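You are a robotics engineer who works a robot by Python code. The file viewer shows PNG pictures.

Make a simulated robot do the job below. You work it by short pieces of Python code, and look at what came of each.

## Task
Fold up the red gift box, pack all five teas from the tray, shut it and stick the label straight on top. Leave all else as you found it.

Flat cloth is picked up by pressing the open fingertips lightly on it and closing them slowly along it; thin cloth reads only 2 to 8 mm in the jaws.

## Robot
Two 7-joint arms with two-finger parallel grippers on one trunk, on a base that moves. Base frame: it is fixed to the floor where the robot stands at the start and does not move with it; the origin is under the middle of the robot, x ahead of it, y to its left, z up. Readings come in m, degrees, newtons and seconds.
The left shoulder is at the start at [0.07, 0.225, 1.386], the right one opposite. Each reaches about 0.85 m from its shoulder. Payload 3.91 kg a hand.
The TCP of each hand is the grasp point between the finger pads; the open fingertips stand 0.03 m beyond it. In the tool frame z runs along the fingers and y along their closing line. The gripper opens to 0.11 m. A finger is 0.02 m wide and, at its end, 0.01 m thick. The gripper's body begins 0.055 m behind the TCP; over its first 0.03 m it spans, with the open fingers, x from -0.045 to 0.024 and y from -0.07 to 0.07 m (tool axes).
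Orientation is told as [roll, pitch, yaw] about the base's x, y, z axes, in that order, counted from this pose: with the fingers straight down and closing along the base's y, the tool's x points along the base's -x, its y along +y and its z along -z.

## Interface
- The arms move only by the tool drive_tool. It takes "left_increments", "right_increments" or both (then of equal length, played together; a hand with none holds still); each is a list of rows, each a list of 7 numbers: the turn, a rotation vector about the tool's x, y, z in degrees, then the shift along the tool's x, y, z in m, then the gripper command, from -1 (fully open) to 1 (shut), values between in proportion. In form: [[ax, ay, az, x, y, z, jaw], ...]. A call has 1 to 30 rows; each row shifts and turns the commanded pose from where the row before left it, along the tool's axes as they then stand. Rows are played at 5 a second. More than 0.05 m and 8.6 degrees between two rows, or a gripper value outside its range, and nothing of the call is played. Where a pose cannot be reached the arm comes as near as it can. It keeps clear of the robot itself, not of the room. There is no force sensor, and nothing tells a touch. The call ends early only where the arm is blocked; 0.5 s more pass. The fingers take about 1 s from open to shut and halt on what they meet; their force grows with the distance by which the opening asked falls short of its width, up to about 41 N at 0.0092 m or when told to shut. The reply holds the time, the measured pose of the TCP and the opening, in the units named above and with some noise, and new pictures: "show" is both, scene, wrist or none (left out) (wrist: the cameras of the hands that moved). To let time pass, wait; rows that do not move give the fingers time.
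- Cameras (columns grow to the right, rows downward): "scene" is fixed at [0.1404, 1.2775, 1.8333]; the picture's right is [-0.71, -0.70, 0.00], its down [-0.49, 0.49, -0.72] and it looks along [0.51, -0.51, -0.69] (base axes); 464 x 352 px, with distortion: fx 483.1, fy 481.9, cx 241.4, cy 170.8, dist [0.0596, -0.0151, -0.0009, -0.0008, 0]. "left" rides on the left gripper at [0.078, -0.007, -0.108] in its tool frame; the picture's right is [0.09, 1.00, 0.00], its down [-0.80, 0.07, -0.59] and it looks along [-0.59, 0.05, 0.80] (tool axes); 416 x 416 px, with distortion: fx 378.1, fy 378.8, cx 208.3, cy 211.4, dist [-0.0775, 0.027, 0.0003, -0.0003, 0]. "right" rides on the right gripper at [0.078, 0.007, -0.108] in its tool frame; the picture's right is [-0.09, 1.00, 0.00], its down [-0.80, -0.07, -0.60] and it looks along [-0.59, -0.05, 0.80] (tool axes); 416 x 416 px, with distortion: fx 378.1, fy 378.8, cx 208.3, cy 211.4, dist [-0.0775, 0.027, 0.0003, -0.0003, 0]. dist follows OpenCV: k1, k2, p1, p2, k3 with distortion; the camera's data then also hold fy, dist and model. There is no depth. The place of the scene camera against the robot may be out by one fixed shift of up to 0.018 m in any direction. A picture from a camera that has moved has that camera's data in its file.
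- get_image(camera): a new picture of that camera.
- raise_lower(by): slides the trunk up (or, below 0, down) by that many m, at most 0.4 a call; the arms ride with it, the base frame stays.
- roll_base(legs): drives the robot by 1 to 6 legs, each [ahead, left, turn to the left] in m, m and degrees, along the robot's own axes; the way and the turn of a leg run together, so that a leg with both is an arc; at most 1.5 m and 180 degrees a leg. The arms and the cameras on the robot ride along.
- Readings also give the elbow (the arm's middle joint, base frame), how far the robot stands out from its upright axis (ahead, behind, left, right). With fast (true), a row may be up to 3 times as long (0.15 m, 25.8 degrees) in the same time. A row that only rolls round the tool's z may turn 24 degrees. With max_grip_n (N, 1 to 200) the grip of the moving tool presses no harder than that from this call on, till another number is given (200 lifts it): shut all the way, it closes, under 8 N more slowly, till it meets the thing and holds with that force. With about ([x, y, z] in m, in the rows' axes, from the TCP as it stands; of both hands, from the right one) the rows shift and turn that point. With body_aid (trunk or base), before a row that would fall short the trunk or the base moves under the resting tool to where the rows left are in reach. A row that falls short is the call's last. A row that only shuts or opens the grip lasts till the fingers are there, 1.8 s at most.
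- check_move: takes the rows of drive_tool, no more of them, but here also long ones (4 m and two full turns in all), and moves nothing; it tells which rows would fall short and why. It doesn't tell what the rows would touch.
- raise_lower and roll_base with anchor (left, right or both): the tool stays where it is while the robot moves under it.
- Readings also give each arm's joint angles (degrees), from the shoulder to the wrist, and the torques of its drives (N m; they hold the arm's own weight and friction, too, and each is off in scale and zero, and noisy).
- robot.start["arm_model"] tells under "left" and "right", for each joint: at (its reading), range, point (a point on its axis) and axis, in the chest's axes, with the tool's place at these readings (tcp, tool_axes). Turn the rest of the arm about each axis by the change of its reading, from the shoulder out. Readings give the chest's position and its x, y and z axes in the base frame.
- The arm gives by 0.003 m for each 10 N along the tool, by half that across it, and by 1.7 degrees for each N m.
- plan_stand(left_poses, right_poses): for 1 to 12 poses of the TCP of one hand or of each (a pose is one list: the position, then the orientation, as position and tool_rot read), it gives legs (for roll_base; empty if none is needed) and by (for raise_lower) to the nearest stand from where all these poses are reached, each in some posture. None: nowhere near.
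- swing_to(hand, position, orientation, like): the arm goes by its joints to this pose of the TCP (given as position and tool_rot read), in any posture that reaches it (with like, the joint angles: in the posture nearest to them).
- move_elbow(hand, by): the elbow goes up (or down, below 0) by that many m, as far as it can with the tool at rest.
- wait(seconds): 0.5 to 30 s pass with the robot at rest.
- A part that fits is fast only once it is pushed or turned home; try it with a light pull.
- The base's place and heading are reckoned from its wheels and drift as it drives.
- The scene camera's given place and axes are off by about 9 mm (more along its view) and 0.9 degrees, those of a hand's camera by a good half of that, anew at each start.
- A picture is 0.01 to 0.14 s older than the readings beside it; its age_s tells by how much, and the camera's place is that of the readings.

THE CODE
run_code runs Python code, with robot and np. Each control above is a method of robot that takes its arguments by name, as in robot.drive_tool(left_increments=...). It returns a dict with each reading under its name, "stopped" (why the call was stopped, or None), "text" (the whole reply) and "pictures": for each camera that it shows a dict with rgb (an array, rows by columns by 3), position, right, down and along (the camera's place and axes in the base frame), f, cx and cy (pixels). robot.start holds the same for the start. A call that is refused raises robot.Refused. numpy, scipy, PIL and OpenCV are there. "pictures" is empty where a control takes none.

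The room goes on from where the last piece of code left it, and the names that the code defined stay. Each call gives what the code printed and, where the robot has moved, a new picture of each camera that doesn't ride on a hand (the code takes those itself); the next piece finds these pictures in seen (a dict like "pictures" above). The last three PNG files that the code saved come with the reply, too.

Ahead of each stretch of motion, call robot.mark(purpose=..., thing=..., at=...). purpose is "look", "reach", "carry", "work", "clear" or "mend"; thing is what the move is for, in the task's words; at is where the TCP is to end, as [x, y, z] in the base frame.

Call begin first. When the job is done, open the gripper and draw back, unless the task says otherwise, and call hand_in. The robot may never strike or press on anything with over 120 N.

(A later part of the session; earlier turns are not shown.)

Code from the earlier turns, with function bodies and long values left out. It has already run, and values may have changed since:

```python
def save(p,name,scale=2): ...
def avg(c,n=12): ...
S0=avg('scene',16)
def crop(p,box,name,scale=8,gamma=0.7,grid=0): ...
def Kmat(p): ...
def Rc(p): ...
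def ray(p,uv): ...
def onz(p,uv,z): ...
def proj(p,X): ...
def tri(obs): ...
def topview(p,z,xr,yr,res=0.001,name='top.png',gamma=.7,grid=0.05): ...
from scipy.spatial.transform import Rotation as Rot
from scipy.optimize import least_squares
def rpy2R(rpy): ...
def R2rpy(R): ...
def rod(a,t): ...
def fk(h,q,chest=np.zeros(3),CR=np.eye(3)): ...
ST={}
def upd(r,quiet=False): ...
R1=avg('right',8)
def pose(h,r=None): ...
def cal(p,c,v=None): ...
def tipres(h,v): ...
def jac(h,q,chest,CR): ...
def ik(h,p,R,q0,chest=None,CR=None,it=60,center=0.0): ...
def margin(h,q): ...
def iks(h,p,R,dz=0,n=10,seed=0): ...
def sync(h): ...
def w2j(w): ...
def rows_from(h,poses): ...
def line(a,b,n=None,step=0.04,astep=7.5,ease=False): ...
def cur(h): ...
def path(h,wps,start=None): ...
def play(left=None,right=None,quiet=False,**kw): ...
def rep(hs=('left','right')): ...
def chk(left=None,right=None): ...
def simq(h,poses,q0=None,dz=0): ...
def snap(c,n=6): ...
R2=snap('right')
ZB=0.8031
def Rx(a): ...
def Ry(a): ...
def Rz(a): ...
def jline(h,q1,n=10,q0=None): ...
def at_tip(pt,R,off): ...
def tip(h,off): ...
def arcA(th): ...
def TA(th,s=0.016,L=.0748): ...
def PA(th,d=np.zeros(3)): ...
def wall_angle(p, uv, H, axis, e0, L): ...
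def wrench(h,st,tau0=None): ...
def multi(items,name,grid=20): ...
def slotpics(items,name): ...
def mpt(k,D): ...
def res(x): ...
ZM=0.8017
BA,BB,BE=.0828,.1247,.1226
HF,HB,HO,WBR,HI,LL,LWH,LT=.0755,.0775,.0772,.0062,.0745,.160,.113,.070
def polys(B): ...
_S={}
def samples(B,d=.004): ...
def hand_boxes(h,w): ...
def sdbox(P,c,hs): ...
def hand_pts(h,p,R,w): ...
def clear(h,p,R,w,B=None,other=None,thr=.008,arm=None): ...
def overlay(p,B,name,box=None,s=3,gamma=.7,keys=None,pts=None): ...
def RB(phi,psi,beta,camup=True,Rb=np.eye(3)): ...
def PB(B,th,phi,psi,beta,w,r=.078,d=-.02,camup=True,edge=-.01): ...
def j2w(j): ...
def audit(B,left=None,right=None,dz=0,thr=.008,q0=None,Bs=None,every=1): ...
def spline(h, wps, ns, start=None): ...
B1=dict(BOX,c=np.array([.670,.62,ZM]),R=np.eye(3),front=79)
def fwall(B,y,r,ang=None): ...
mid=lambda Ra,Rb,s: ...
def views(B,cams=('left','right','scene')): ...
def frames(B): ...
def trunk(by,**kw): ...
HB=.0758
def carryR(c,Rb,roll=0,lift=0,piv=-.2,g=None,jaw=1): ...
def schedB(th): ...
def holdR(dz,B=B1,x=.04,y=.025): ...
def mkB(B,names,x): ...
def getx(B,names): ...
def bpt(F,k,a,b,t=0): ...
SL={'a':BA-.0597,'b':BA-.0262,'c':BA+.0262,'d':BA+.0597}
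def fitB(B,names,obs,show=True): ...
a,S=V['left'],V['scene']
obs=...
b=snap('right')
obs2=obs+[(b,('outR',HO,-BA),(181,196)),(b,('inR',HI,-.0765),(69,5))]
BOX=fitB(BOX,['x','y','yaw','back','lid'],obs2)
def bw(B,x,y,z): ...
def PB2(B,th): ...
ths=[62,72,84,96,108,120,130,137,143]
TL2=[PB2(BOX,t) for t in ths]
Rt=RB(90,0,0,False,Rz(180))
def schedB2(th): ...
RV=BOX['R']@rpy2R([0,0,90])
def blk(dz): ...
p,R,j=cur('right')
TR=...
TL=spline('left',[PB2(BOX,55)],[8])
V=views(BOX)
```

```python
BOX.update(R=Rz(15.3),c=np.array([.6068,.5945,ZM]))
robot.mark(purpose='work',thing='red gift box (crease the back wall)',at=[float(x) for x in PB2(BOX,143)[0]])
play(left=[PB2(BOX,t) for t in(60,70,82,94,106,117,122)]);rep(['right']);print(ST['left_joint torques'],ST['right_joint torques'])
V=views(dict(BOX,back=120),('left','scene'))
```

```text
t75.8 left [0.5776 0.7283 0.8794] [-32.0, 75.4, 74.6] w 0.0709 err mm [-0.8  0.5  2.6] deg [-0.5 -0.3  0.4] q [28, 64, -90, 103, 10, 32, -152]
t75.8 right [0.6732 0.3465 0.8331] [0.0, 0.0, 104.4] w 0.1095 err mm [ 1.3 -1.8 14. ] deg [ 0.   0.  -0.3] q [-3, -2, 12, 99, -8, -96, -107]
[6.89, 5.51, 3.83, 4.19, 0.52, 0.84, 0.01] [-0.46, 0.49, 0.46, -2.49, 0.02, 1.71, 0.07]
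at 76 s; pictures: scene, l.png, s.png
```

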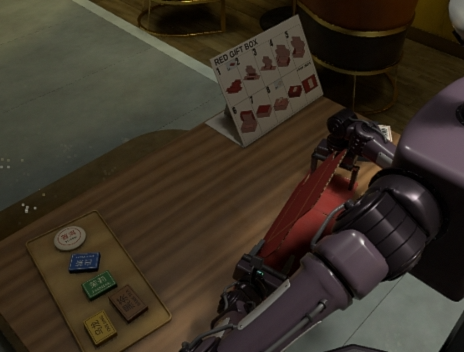

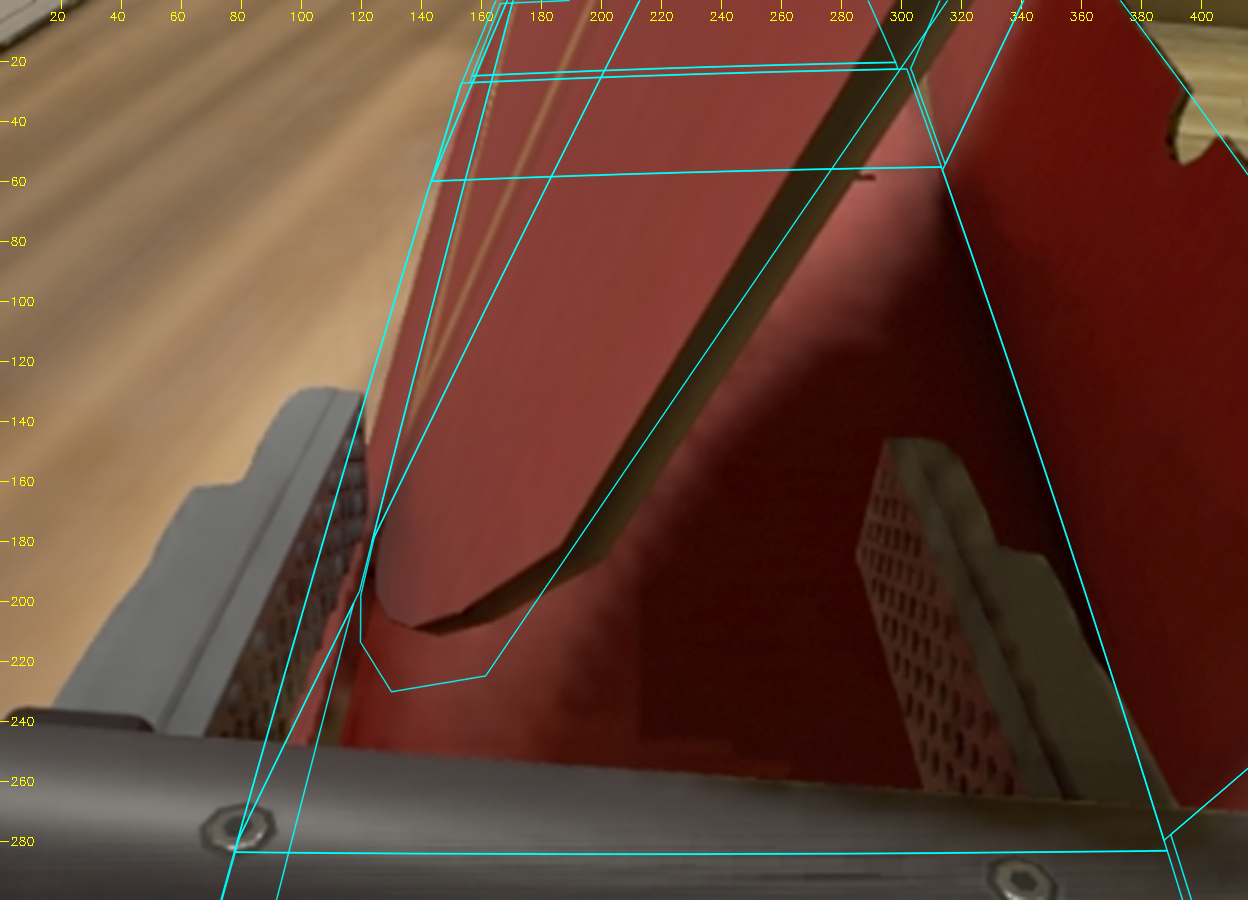

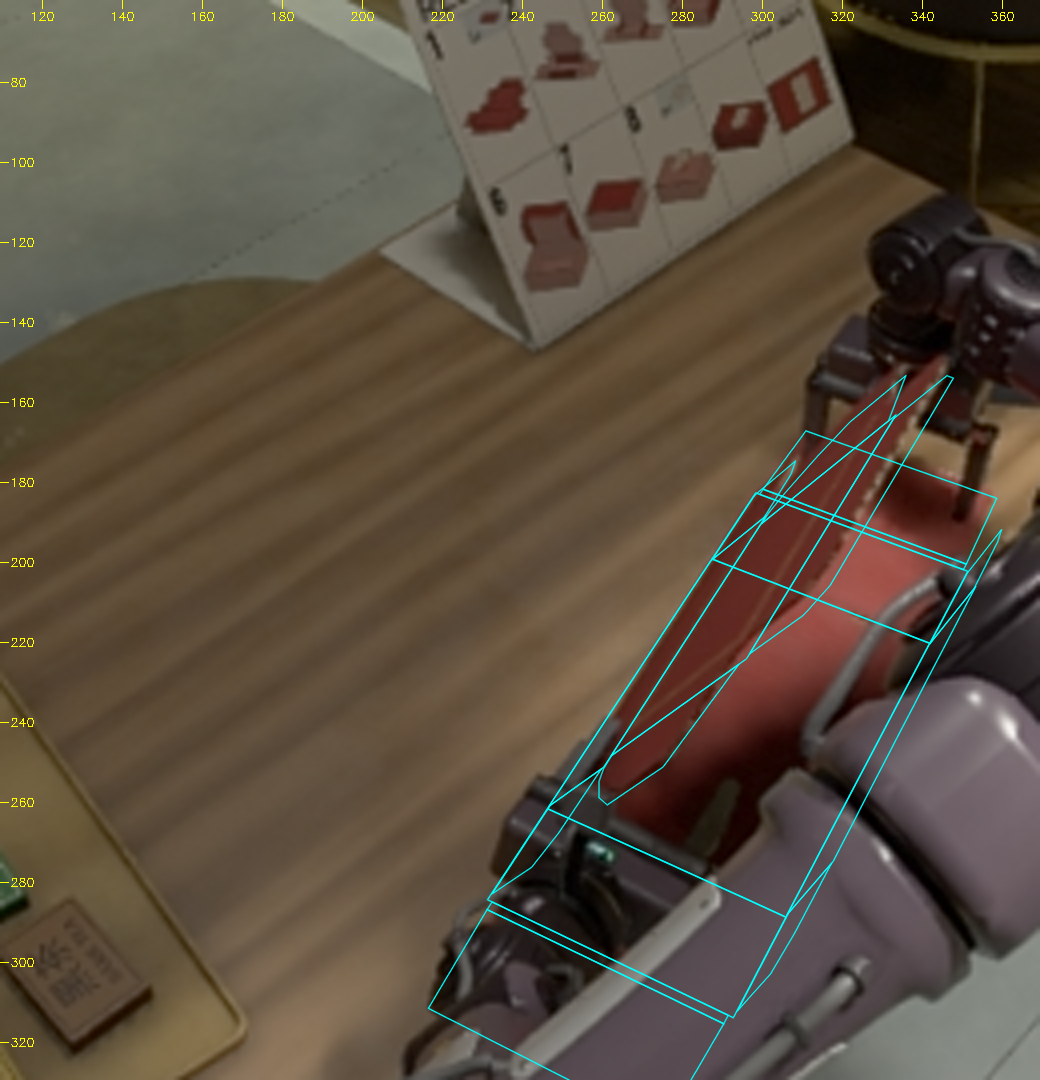

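```python
play(left=[PB2(BOX,t) for t in(130,137,143,147,149)]);rep(['right']);print(ST['left_joint torques'],ST['right_joint torques'])
V=views(dict(BOX,back=143),('left','scene'))
```

```text
t77.1 left [0.5545 0.723  0.8571] [-49.3, 72.4, 57.7] w 0.0714 err mm [ 1.3 -0.5  7.4] deg [-0.9 -1.5  0.1] q [24, 62, -92, 100, 15, 33, -159]
t77.1 right [0.6732 0.3465 0.8331] [0.0, 0.1, 104.4] w 0.1095 err mm [ 1.3 -1.8 14. ] deg [-0.1 -0.  -0.3] q [-3, -2, 12, 99, -8, -96, -107]
[1.69, 6.1, -0.77, 1.69, -1.49, -0.65, 0.44] [-0.51, 0.08, 0.26, -2.5, 0.01, 1.46, 0.02]
at 78 s; pictures: scene, l.png, s.png
```

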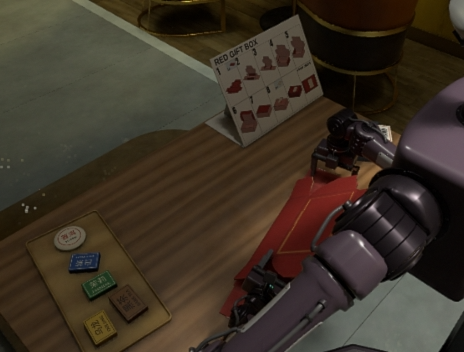

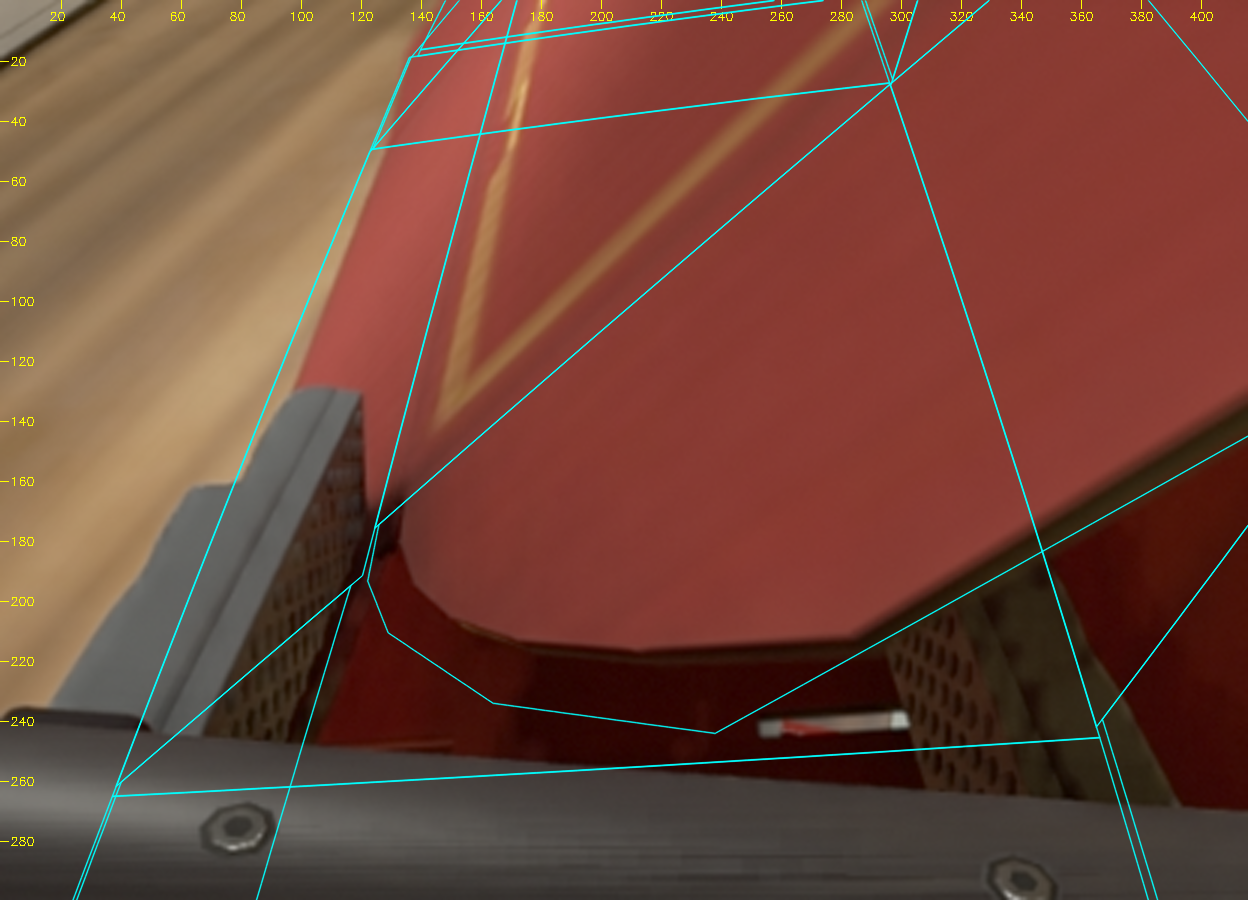

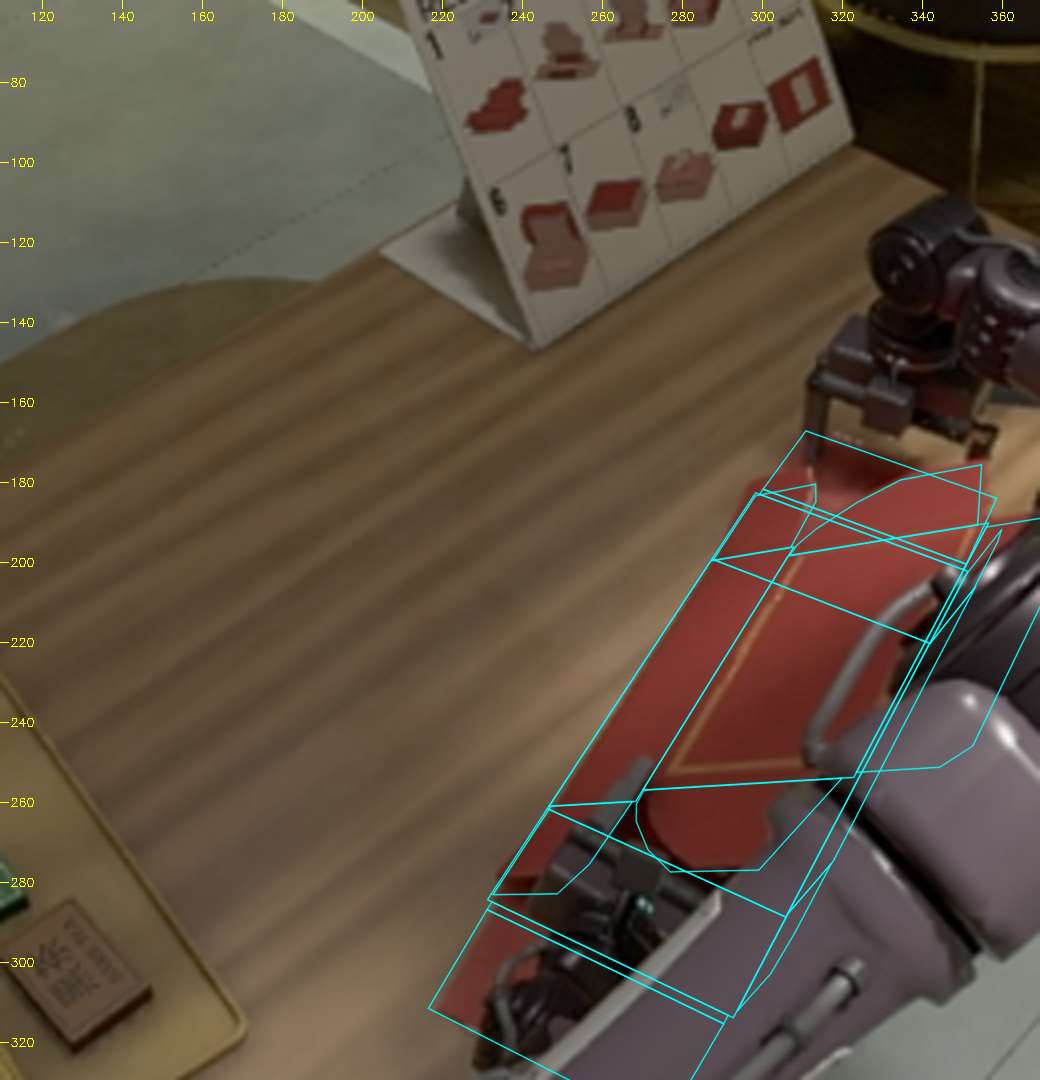

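```python
upd(robot.wait(seconds=15),True);rep(['left']);print(ST['left_joint torques'])
robot.mark(purpose='clear',thing='red gift box (let the back wall rise)',at=[float(x) for x in PB2(BOX,66)[0]])
play(left=[PB2(BOX,t) for t in(143,134,123,111,99,88,78,70,65)]);print(ST['left_joint torques'])
V=views(dict(BOX,back=75),('left','scene'))
```

```text
t93.5 left [0.5539 0.7224 0.8539] [-47.1, 72.6, 59.6] w 0.0708 err mm [ 0.7 -1.1  4.2] deg [-0.7 -0.9 -0.1] q [24, 62, -92, 100, 14, 33, -159]
[5.66, 6.33, 2.34, 2.82, -0.38, -0.2, 0.17]
t96.4 left [0.6579 0.7472 0.895 ] [42.8, 69.9, 146.3] w 0.0705 err mm [-0.6  0.1  0.3] deg [-0.4 -0.   0.1] q [37, 60, -84, 93, -7, 39, -128]
[12.53, 4.99, 7.58, 4.26, 1.21, 0.87, -0.13]
at 96 s; pictures: scene, l.png, s.png
```

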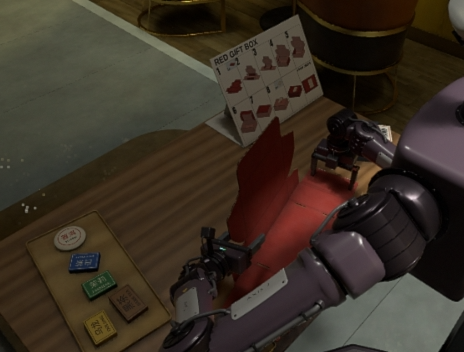

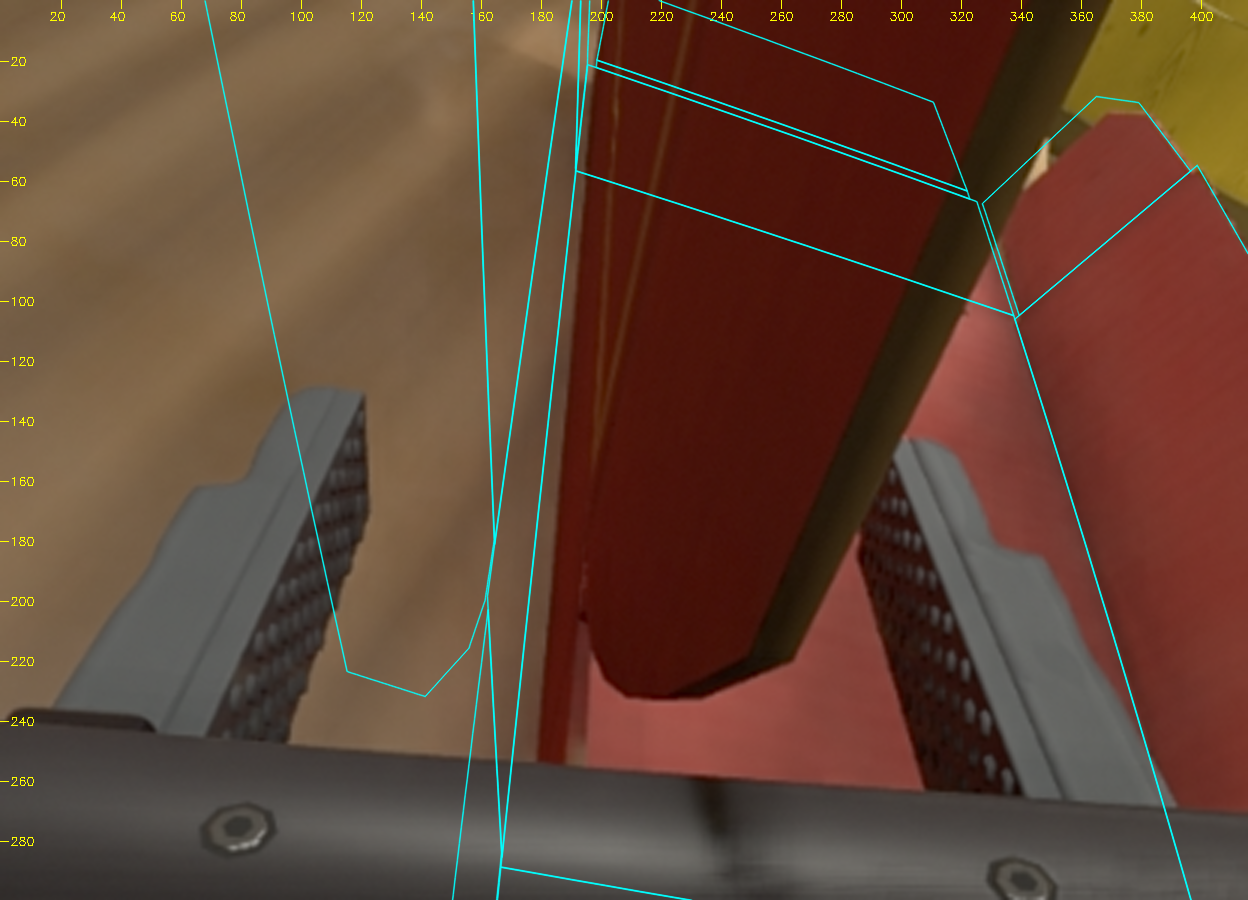

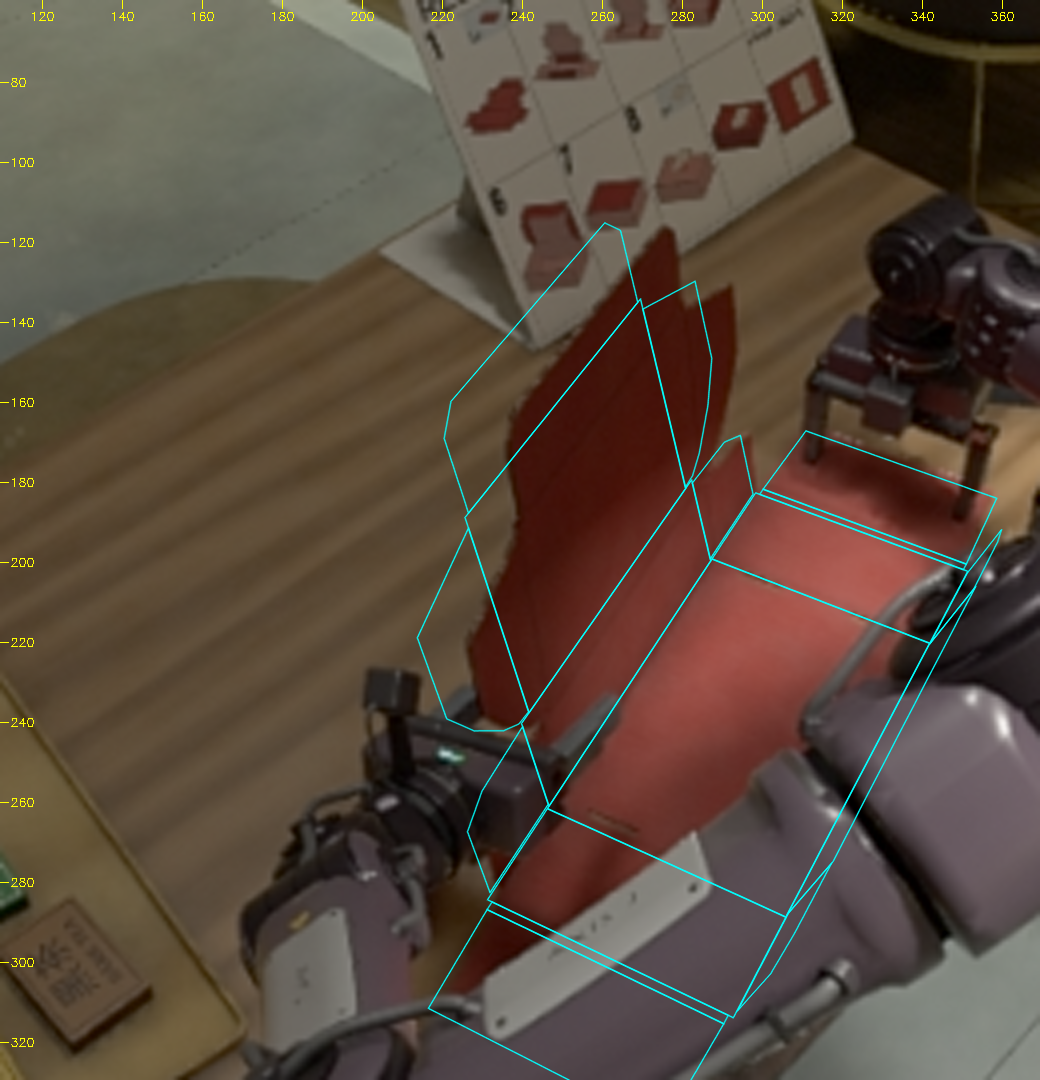

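```python
a,S=V['left'],V['scene']
obs=[(S,('flapL',.069,.128),(226.7,222)),(S,('flapR',.069,.128),(292.3,131)),(S,('lid',LL,LWH),(238.5,192)),(S,('lid',LL,-LWH),(280,139)),(S,('tuck',.062,-.102),(276,116.5)),(S,('beR',.0752,.058),(296.5,169)),(S,('floor',SL['d'],.119),(257.3,263)),(S,('floor',SL['c'],.119),(269,267.5)),(a,('back',HB,BE),(193,206)),(a,('flapL',.069,.063),(257,220))]
BOX=fitB(dict(BOX,back=85),['x','y','yaw','back','lid'],obs)
b=snap('right')
print(onz(b,[(384,71),(0,111),(338.5,74.5),(333,67),(253,82.5),(107,98),(25.5,108.3),(48,266),(44,266.5)],ZB).round(4))
print(((onz(b,[(384,71),(338.5,74.5),(333,67),(253,82.5),(107,98),(25.5,108.3),(48,266),(44,266.5)],ZB)-BOX['c'])@BOX['R']).round(4))
crop(b,(20,220,400,290),'r.png',4,gamma=1,grid=20)
overlay(S,BOX,'s.png',(160,80,400,340),4);
```

```text
{'x': 610.4, 'y': 587.1, 'yaw': 17.4, 'back': 83.4, 'lid': 0.7} res [1.8, -0.2, -0.9, -1.3, 2.6, -0.6, 0.8, -4.2, 1.9, 0.8, -1.5, -2.2, 0.0, -0.7, 0.3, -0.3, 3.8, -12.0, -0.8, 1.5]
[[0.6119 0.2971 0.8031]
 [0.7494 0.3359 0.8031]
 [0.6278 0.3015 0.8031]
 [0.6307 0.2993 0.8031]
 [0.6573 0.3099 0.8031]
 [0.709  0.3245 0.8031]
 [0.7395 0.3333 0.8031]
 [0.7371 0.4164 0.8031]
 [0.7391 0.4172 0.8031]]
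[[-0.0854 -0.2771  0.0014]
 [-0.069  -0.2777  0.0014]
 [-0.0668 -0.2807  0.0014]
 [-0.0382 -0.2786  0.0014]
 [ 0.0154 -0.2801  0.0014]
 [ 0.0472 -0.2808  0.0014]
 [ 0.0697 -0.2008  0.0014]
 [ 0.0719 -0.2007  0.0014]]
at 96 s; pictures: r.png, s.png
```

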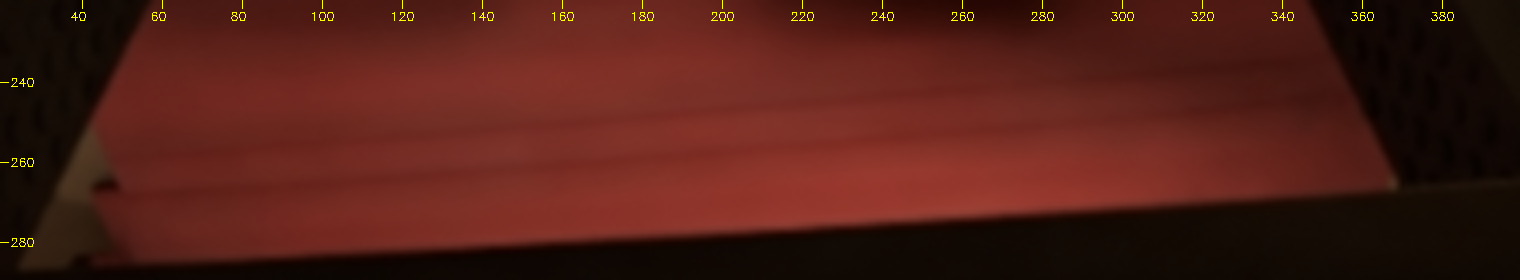

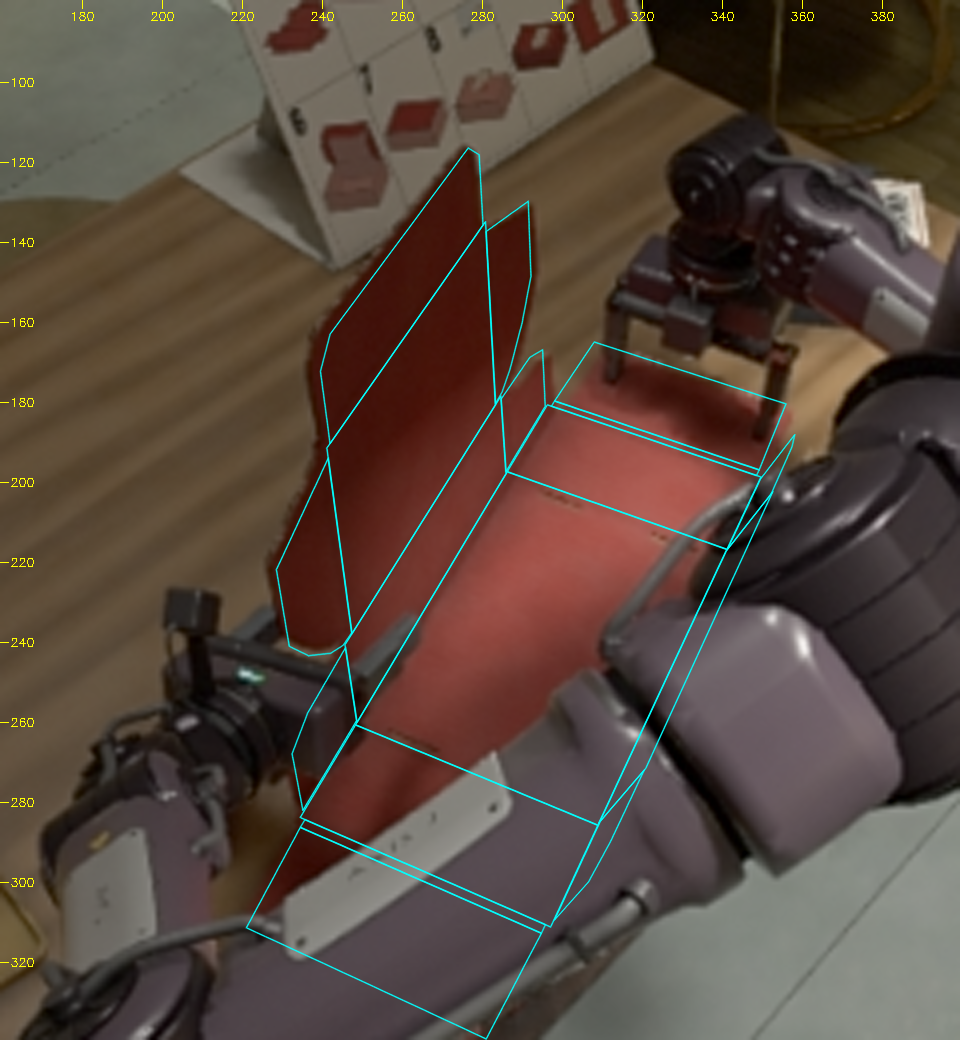

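```python
R1c=cal(R1,'right');R2=cal(R2,'right');S0c=cal(S0,'scene')
topview(R1c,0.8028,(0.66,0.86),(0.68,0.90),0.0002,'top.png',gamma=1,grid=0.01)
topview(S0c,0.8028,(0.66,0.87),(0.30,0.93),0.0004,'top2.png',gamma=1,grid=0.02)
t,R=pose('right')
overlay(S,None,'s.png',(290,140,370,210),12,pts=[t+R@[a_,b_,.03] for a_ in(-.01,.01) for b_ in(-.065,-.055,.055,.065)]);
```

```text
at 96 s; pictures: top.png, top2.png, s.png
```

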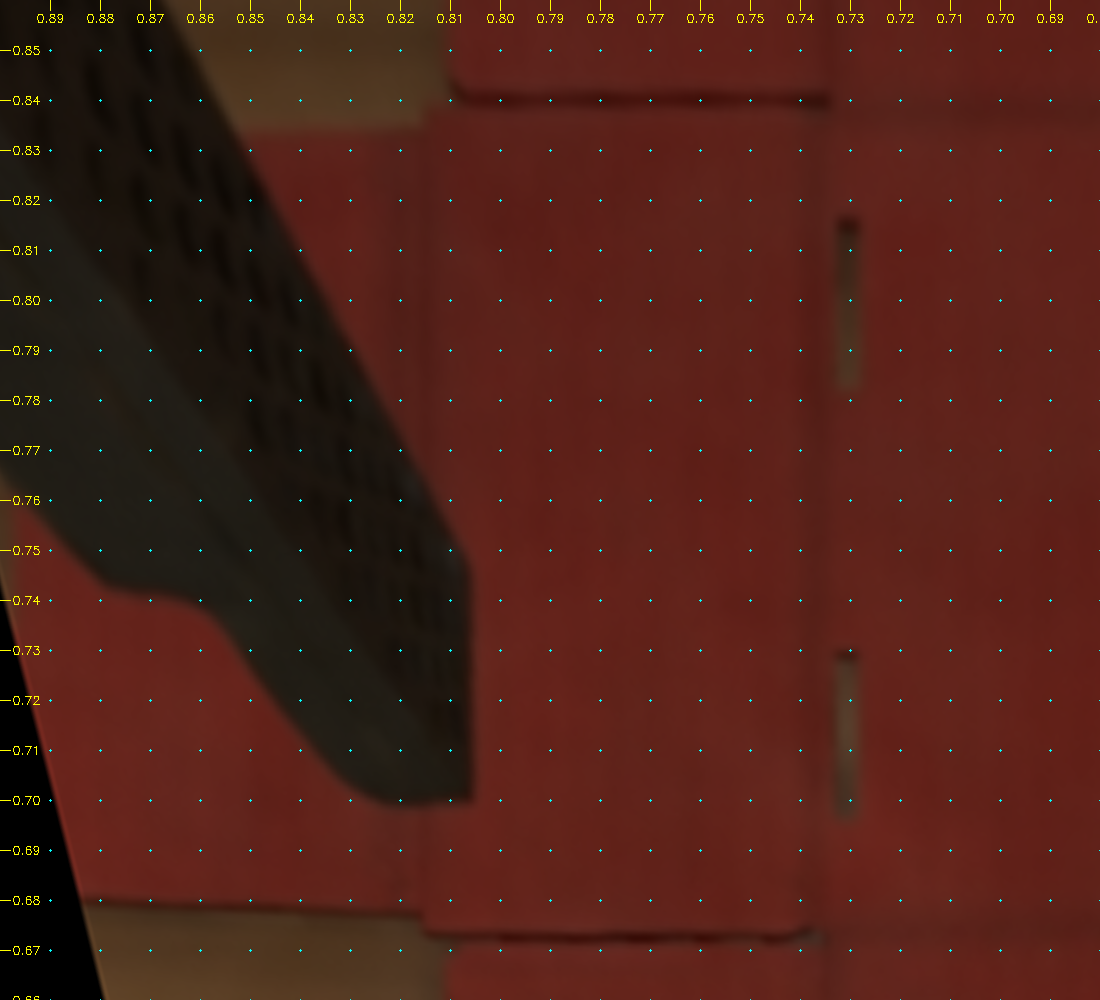

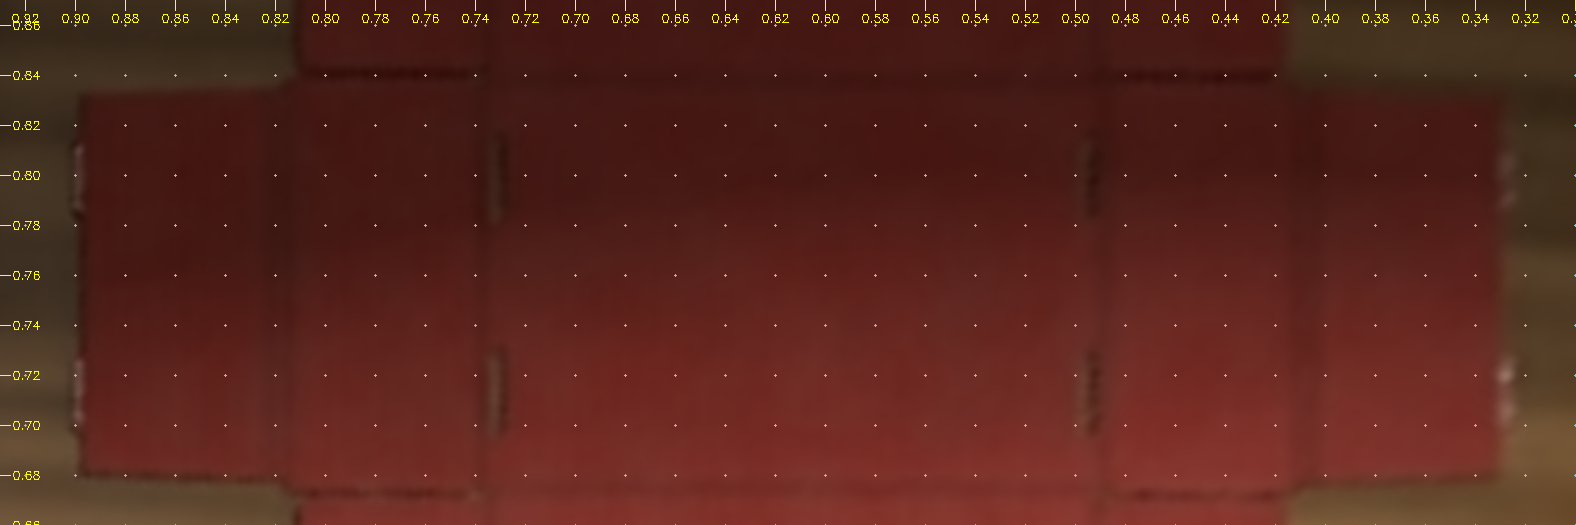

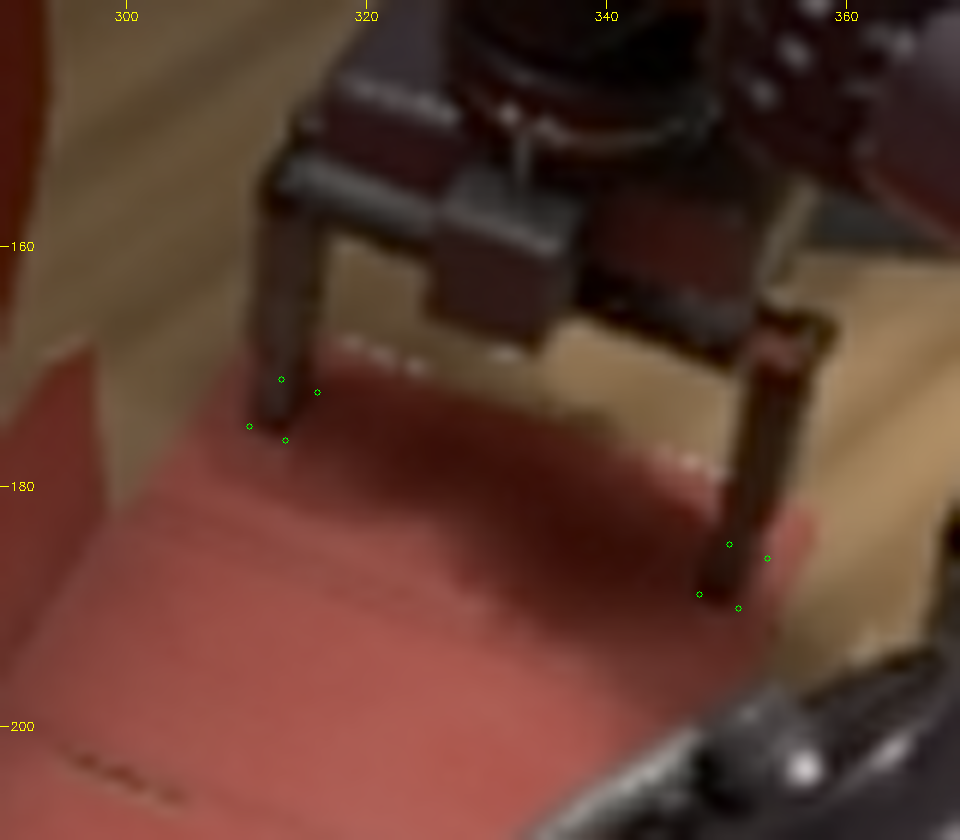

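```python
HO,WBR,HI,BB,BE=.078,.007,.075,.1245,.1213;_S.clear()
BOX.update(c=np.array([.6062,.5925,ZM]),R=Rz(15.7),back=84,lid=1,front=73)
def hand_boxes(h,w):
    cy=-.007 if h=='left' else .007;Bx={}
    for s,nm in((1,'f+'),(-1,'f-')):
        Bx[nm]=([0,s*(w/2+.005),.0175],[.01,.005,.0125]);Bx[nm+'2']=([0,s*(w/2+.0072),-.025],[.0105,.0072,.03])
    Bx['palm']=([0,0,-.085],[.024,.066,.03]);Bx['block']=([-.034,0,-.072],[.011,.018,.017])
    Bx['flange']=([0,0,-.135],[.036,.036,.022]);Bx['wrist']=([0,0,-.19],[.042,.042,.037])
    Bx['cam']=([.086,cy,-.118],[.017,.015,.017]);Bx['strut']=([.055,cy,-.135],[.022,.008,.01])
    return Bx
def earR(B,wall,S,ang,beta,camup=True):
    o,u,v,n,_=frames(dict(B,**{wall:ang}))[wall];b=np.radians(beta)
    z=-S*v*np.cos(b)-u*np.sin(b);x=(-S*v*np.sin(b)+u*np.cos(b))*(1 if camup else -1)
    return np.c_[x,np.cross(z,x),z]
def earpose(B,wall,S,psi,ang=88,h=.04,beta=12,camup=True,e1=None,nn=None,w=None,r0=.048):
    o,u,v,n,_=frames(dict(B,**{wall:ang}))[wall];R=earR(B,wall,S,ang,beta,camup);t=np.radians(psi)
    lead=.01*np.sin(np.radians(beta))
    if psi<=90: r=r0;E=r*np.cos(t)+.0012*np.sin(t)+lead*np.sin(t);N=r*np.sin(t)-.0012*np.cos(t)-.01     # pad plane of the pushing finger
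    else: r=r0-.01;E=r*np.cos(t)+.0012*np.sin(t)+lead;N=r*np.sin(t)-.0012*np.cos(t)
    if e1 is not None: E=e1
    if nn is not None: N=nn
    if w is None: w=max(N,0)+float(np.interp(psi,[0,80,110,130],[.04,.016,.008,.002])) if psi>80 else .054
    tipc=o+u*h+S*v*(BE+E)+n*(N-w/2)
    return (tipc-R@[0,0,.03],R,w2j(w))
p,R,j=cur('left')
e_out=earpose(BOX,'back',1,0,e1=.092,nn=.02,h=.055,beta=13)
e_beh=earpose(BOX,'back',1,0,e1=.092,nn=-.024,h=.045)
e_in=earpose(BOX,'back',1,0,e1=.05,nn=-.022)
Y=BOX['R'][:,1]
TL0=spline('left',[(p+Y*.10+[0,0,.004],mid(R,e_out[1],.7),j),e_beh,e_in],[4,3,2])
audit(BOX,left=TL0,thr=.005)
ps=[0,15,32,50,68,86,100,113,125,135,141]
TL1=[earpose(BOX,'back',1,t) for t in ps]
print('sweep');audit(BOX,left=TL1,Bs=[dict(BOX,back=88,beL=t) for t in ps],thr=.005)
TF1=[earpose(BOX,'front',1,t,ang=86) for t in ps]
print('front');audit(BOX,left=TF1,Bs=[dict(BOX,front=86,feL=t,beL=82) for t in ps],thr=.005)
chk(left=TL0+TL1+[earpose(BOX,'front',1,0,ang=80,e1=.092,nn=-.03)]+TF1[::2]);print([round(j2w(t[2]),3) for t in TL1])
```

```text
6 left e0.000  [(-4, 'block', 'tray'), (-2, 'flange', 'tray'), (0, 'wrist', 'tray'), (3, 'palm', 'tray')]
7 left e0.000  [(-7, 'block', 'tray'), (-6, 'flange', 'tray'), (-4, 'wrist', 'tray'), (-1, 'palm', 'tray')]
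8 left e0.000  [(-5, 'flange', 'tray'), (-5, 'wrist', 'tray'), (2, 'f+2', 'beL'), (4, 'palm', 'tray')]
sweep
0 left e0.000  [(-5, 'wrist', 'tray'), (-4, 'f+2', 'beL'), (-2, 'flange', 'tray'), (0, 'f+', 'beL'), (4, 'palm', 'tray')]
1 left e0.000  [(0, 'f+', 'beL'), (2, 'f+2', 'beL'), (4, 'flange', 'tray'), (4, 'wrist', 'tray'), (5, 'palm', 'tray')]
2 left e0.000  [(0, 'f+', 'beL')]
3 left e0.000  [(0, 'f+', 'beL')]
4 left e0.000  [(0, 'f+', 'beL')]
5 left e0.000  [(0, 'f+', 'beL')]
6 left e0.000  [(0, 'f+', 'beL')]
7 left e0.000  [(1, 'f+', 'beL')]
8 left e0.000  [(1, 'f+', 'beL'), (2, 'f-', 'back'), (2, 'f-', 'beL'), (4, 'f-2', 'back'), (4, 'f-2', 'beL')]
9 left e0.000  [(1, 'f+', 'beL'), (1, 'f-', 'back'), (1, 'f-', 'beL'), (1, 'f-2', 'back'), (1, 'f-2', 'beL')]
10 left e0.000  [(1, 'f+', 'beL'), (1, 'f-', 'back'), (1, 'f-', 'beL'), (1, 'f-2', 'back'), (1, 'f-2', 'beL')]
front
0 left e0.000  [(-4, 'f-2', 'feL'), (0, 'f-', 'feL')]
1 left e0.000  [(0, 'f-', 'feL'), (2, 'f-2', 'feL')]
2 left e0.000  [(0, 'f-', 'feL')]
3 left e0.000  [(0, 'f-', 'feL')]
4 left e0.000  [(0, 'f-', 'feL')]
5 left e0.000  [(0, 'f-', 'feL')]
6 left e0.000  [(0, 'f-', 'feL')]
7 left e0.000  [(1, 'f-', 'feL')]
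8 left e0.000  [(1, 'f-', 'feL'), (2, 'f+', 'feL'), (2, 'f+', 'front'), (4, 'f+2', 'feL'), (4, 'f+2', 'front')]
9 left e0.000  [(1, 'f+', 'feL'), (1, 'f+', 'front'), (1, 'f+2', 'feL'), (1, 'f+2', 'front'), (1, 'f-', 'feL')]
10 left e0.000  [(1, 'f+', 'feL'), (1, 'f+', 'front'), (1, 'f+2', 'feL'), (1, 'f+2', 'front'), (1, 'f-', 'feL')]
every row is in reach
[0.054, 0.054, 0.054, 0.054, 0.054, 0.052, 0.048, 0.043, 0.035, 0.03, 0.027]
at 96 s; pictures: scene
```

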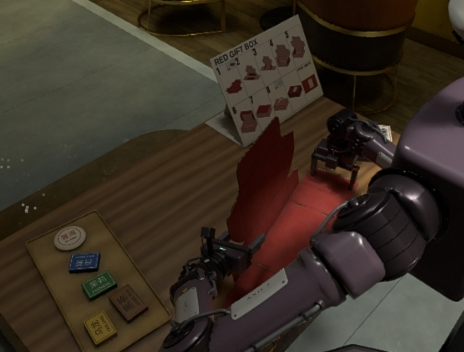

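```python
def EP(B,wall,S,t,ang=88,**kw):
    return earpose(B,wall,S,t,ang=ang,beta=float(np.interp(t,[10,70],[20,12])),h=float(np.interp(t,[10,70],[.043,.04])),**kw)
e_beh=EP(BOX,'back',1,0,e1=.094,nn=-.03)
e_in=EP(BOX,'back',1,0,e1=.052,nn=-.026)
TL0=spline('left',[(p+Y*.108+[0,0,.006],mid(R,e_beh[1],.7),j),e_beh,e_in],[4,3,2])
audit(BOX,left=TL0,thr=.004)
robot.mark(purpose='reach',thing='red gift box (left back ear)',at=[float(x) for x in e_in[0]])
play(left=TL0,max_grip_n=10,quiet=True)
robot.mark(purpose='work',thing='red gift box (fold the left back ear in)',at=[float(x) for x in EP(BOX,'back',1,141)[0]])
play(left=[EP(BOX,'back',1,t) for t in(2,15,32,50,68,86,100,110)]);print(ST['left_joint torques'])
V=views(dict(BOX,back=88,beL=110),('left','scene'))
```

```text
6 left e0.000  [(-6, 'block', 'tray')]
7 left e0.000  [(0, 'block', 'tray')]
t100.5 left [0.6362 0.7471 0.8495] [10.7, 78.2, 116.1] w 0.0453 err mm [ 0.4 -0.   1.1] deg [-0.4  0.1 -0.1] q [29, 56, -84, 87, 3, 42, -141]
[9.57, 4.99, 5.71, 5.64, 1.2, 0.94, -0.09]
at 101 s; pictures: scene, l.png, s.png
```

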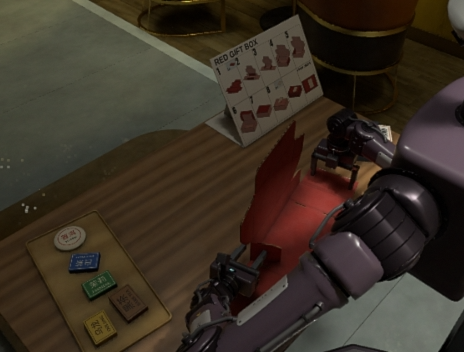

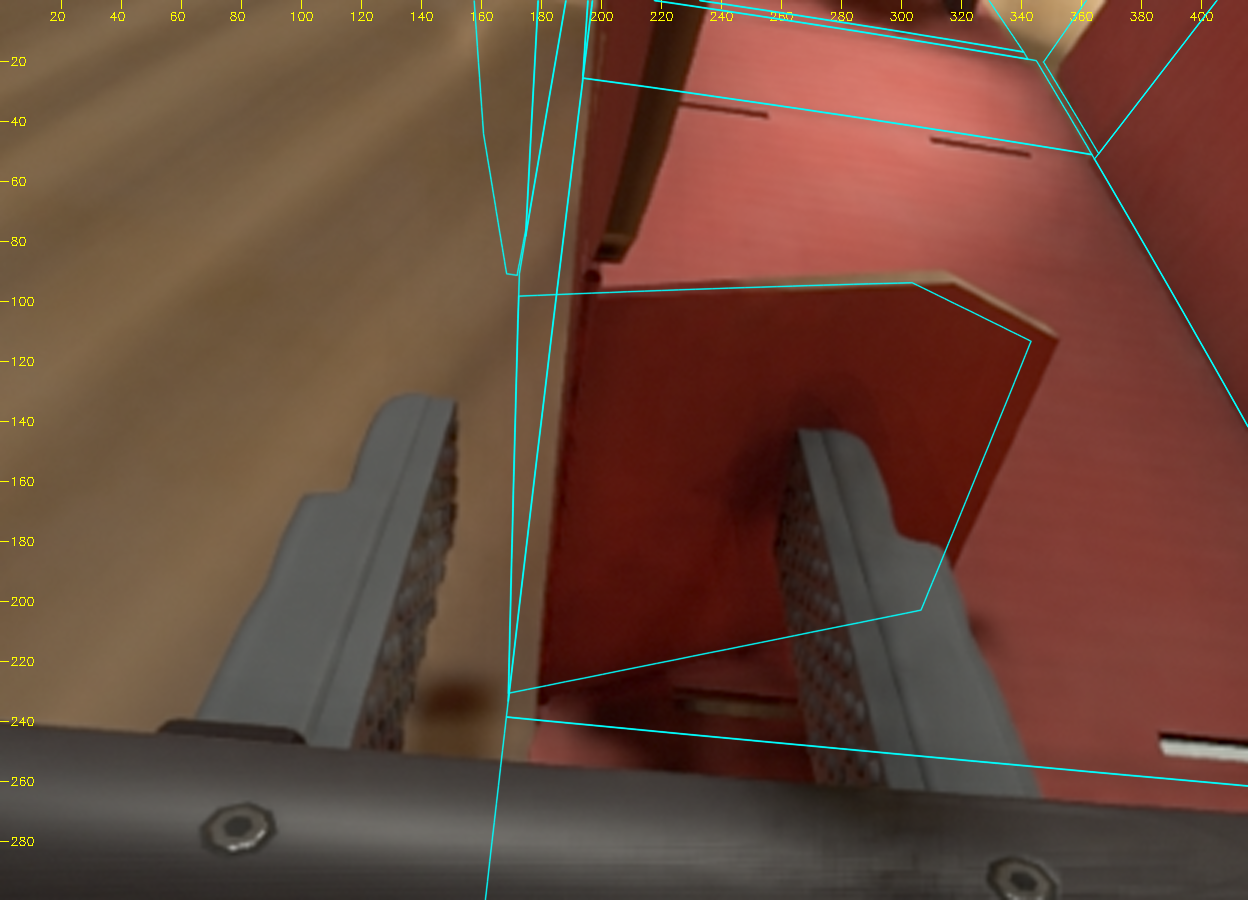

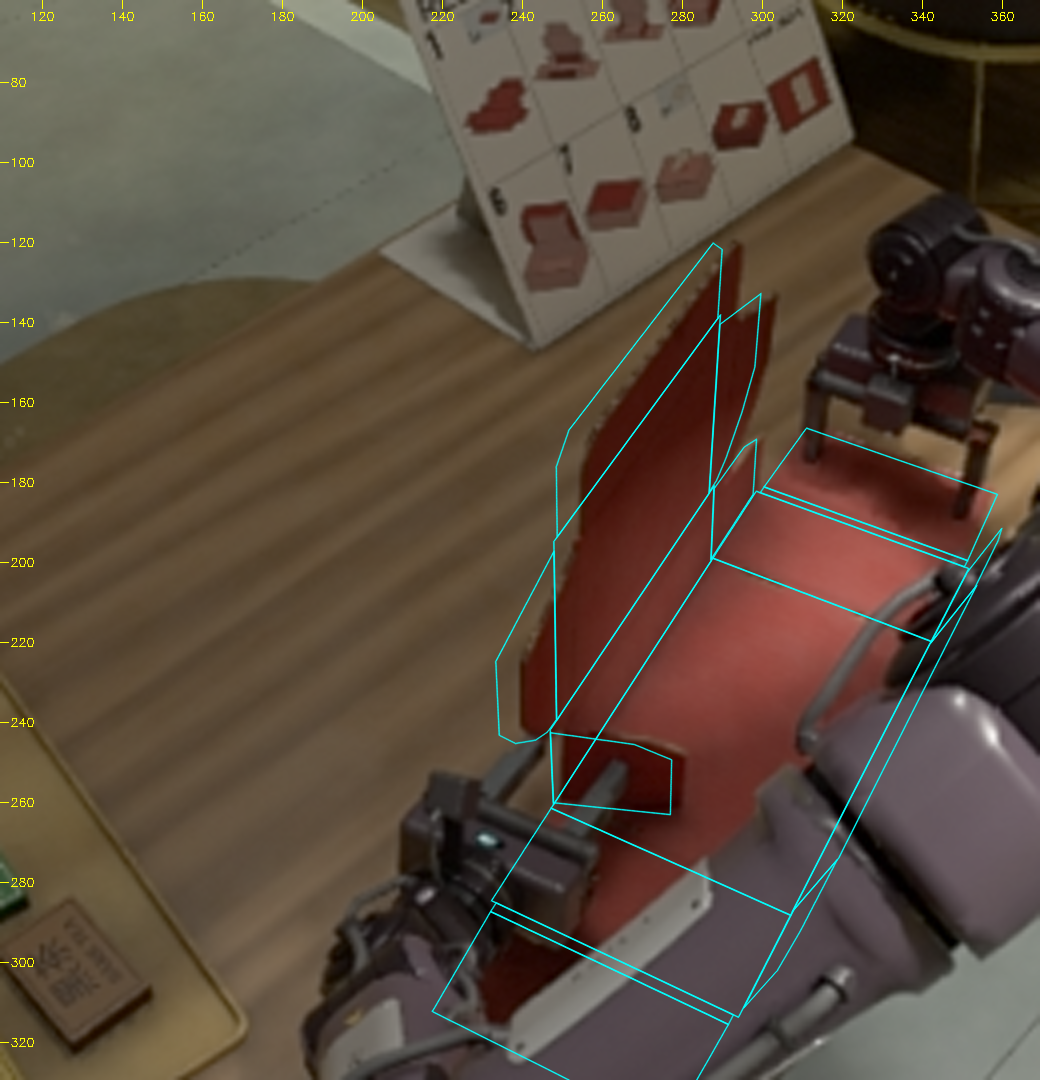

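```python
a=V['left']
obs=[(a,('floor',SL['d'],-.1195),(226,34.3)),(a,('floor',SL['c'],-.1195),(255.5,38)),(a,('floor',SL['b'],-.1195),(309.5,46)),(a,('floor',SL['a'],-.1195),(343,51.5)),(a,('floor',SL['d'],.1155,.001),(224.5,229.5)),(a,('floor',SL['b'],.1155,.001),(386,243.5))]
Bf=fitB(BOX,['x','y','yaw'],obs)
Bf=fitB(dict(Bf,back=91,beL=110),['back','beL'],[(a,('beL',.052,.0695),(315,92)),(a,('beL',.0752,.058),(352,112)),(a,('beL',0,.073),(196,97))])
BOX.update(c=Bf['c'],R=Bf['R'])
play(left=[EP(BOX,'back',1,t,ang=89) for t in(118,127,135,141)]);print(ST['left_joint torques'])
V=views(dict(BOX,back=89,beL=140),('left',))
```

```text
Traceback (most recent call last):
  File "code59", line 4, in <module>
    Bf=fitB(BOX,['x','y','yaw'],obs)
  File "code49", line 23, in fitB
    x0=getx(B,names);s=least_squares(res,x0,loss='soft_l1')
                       ~~~~~~~~~~~~~^^^^^^^^^^^^^^^^^^^^^^^
  File "code49", line 19, in res
    k,(a0,b0),(a1,b1),_=key;L=np.linspace(bpt(F,k,a0,b0),bpt(F,k,a1,b1),40)
      ^^^^^^^
TypeError: cannot unpack non-iterable float object
at 101 s; pictures: none, as the robot has not moved
```

```python
def fitB(B,names,obs,show=True):
    def res(x):
        F=frames(mkB(B,names,x));r=[]
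        for p,key,uv in obs:
            if isinstance(key[1],tuple):
                k,(a0,b0),(a1,b1)=key;o=p['position'];n=np.cross(bpt(F,k,a0,b0)-o,bpt(F,k,a1,b1)-o);n/=np.linalg.norm(n);r+=[float(n@ray(p,uv))*p['f']]
            else: r+=list(proj(p,bpt(F,*key))-uv)
        return np.r_[r,(x-x0)/60]
    x0=getx(B,names);s=least_squares(res,x0,loss='soft_l1')
    if show: print(dict(zip(names,s.x.round(1).tolist())),'res',s.fun[:-len(names)].round(1).tolist())
    return mkB(B,names,s.x)
Bf=fitB(BOX,['x','y','yaw'],obs)
Bf=fitB(dict(Bf,back=91,beL=110),['back','beL'],[(a,('beL',.052,.0695),(315,92)),(a,('beL',.0752,.058),(352,112)),(a,('beL',0,.073),(196,97))])
```

```text
{'x': 603.6, 'y': 592.4, 'yaw': 16.1} res [-5.9, -2.7, 0.3, -1.4, 0.5, -1.3, 0.7, -1.6, -0.8, -0.1, 1.3, 0.9]
{'back': 91.5, 'beL': 115.3} res [-1.5, 5.2, -6.8, 3.1, -0.8, 5.7]
at 101 s; pictures: none, as the robot has not moved
```

```python
BOX.update(c=Bf['c']+[0,0,.0005],R=Bf['R'])
play(left=[EP(BOX,'back',1,t,ang=89) for t in(118,127,135,141)]);print(ST['left_joint torques'])
V=views(dict(BOX,back=89,beL=140),('left',))
```

```text
t101.8 left [0.6384 0.7314 0.8491] [4.5, 78.1, 110.3] w 0.031 err mm [-0.2 -0.1  0.5] deg [-0.1 -0.1 -0.2] q [29, 55, -84, 88, 3, 39, -142]
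[10.69, 3.76, 6.7, 5.34, 1.1, 1.0, -0.02]
at 102 s; pictures: scene, l.png
```

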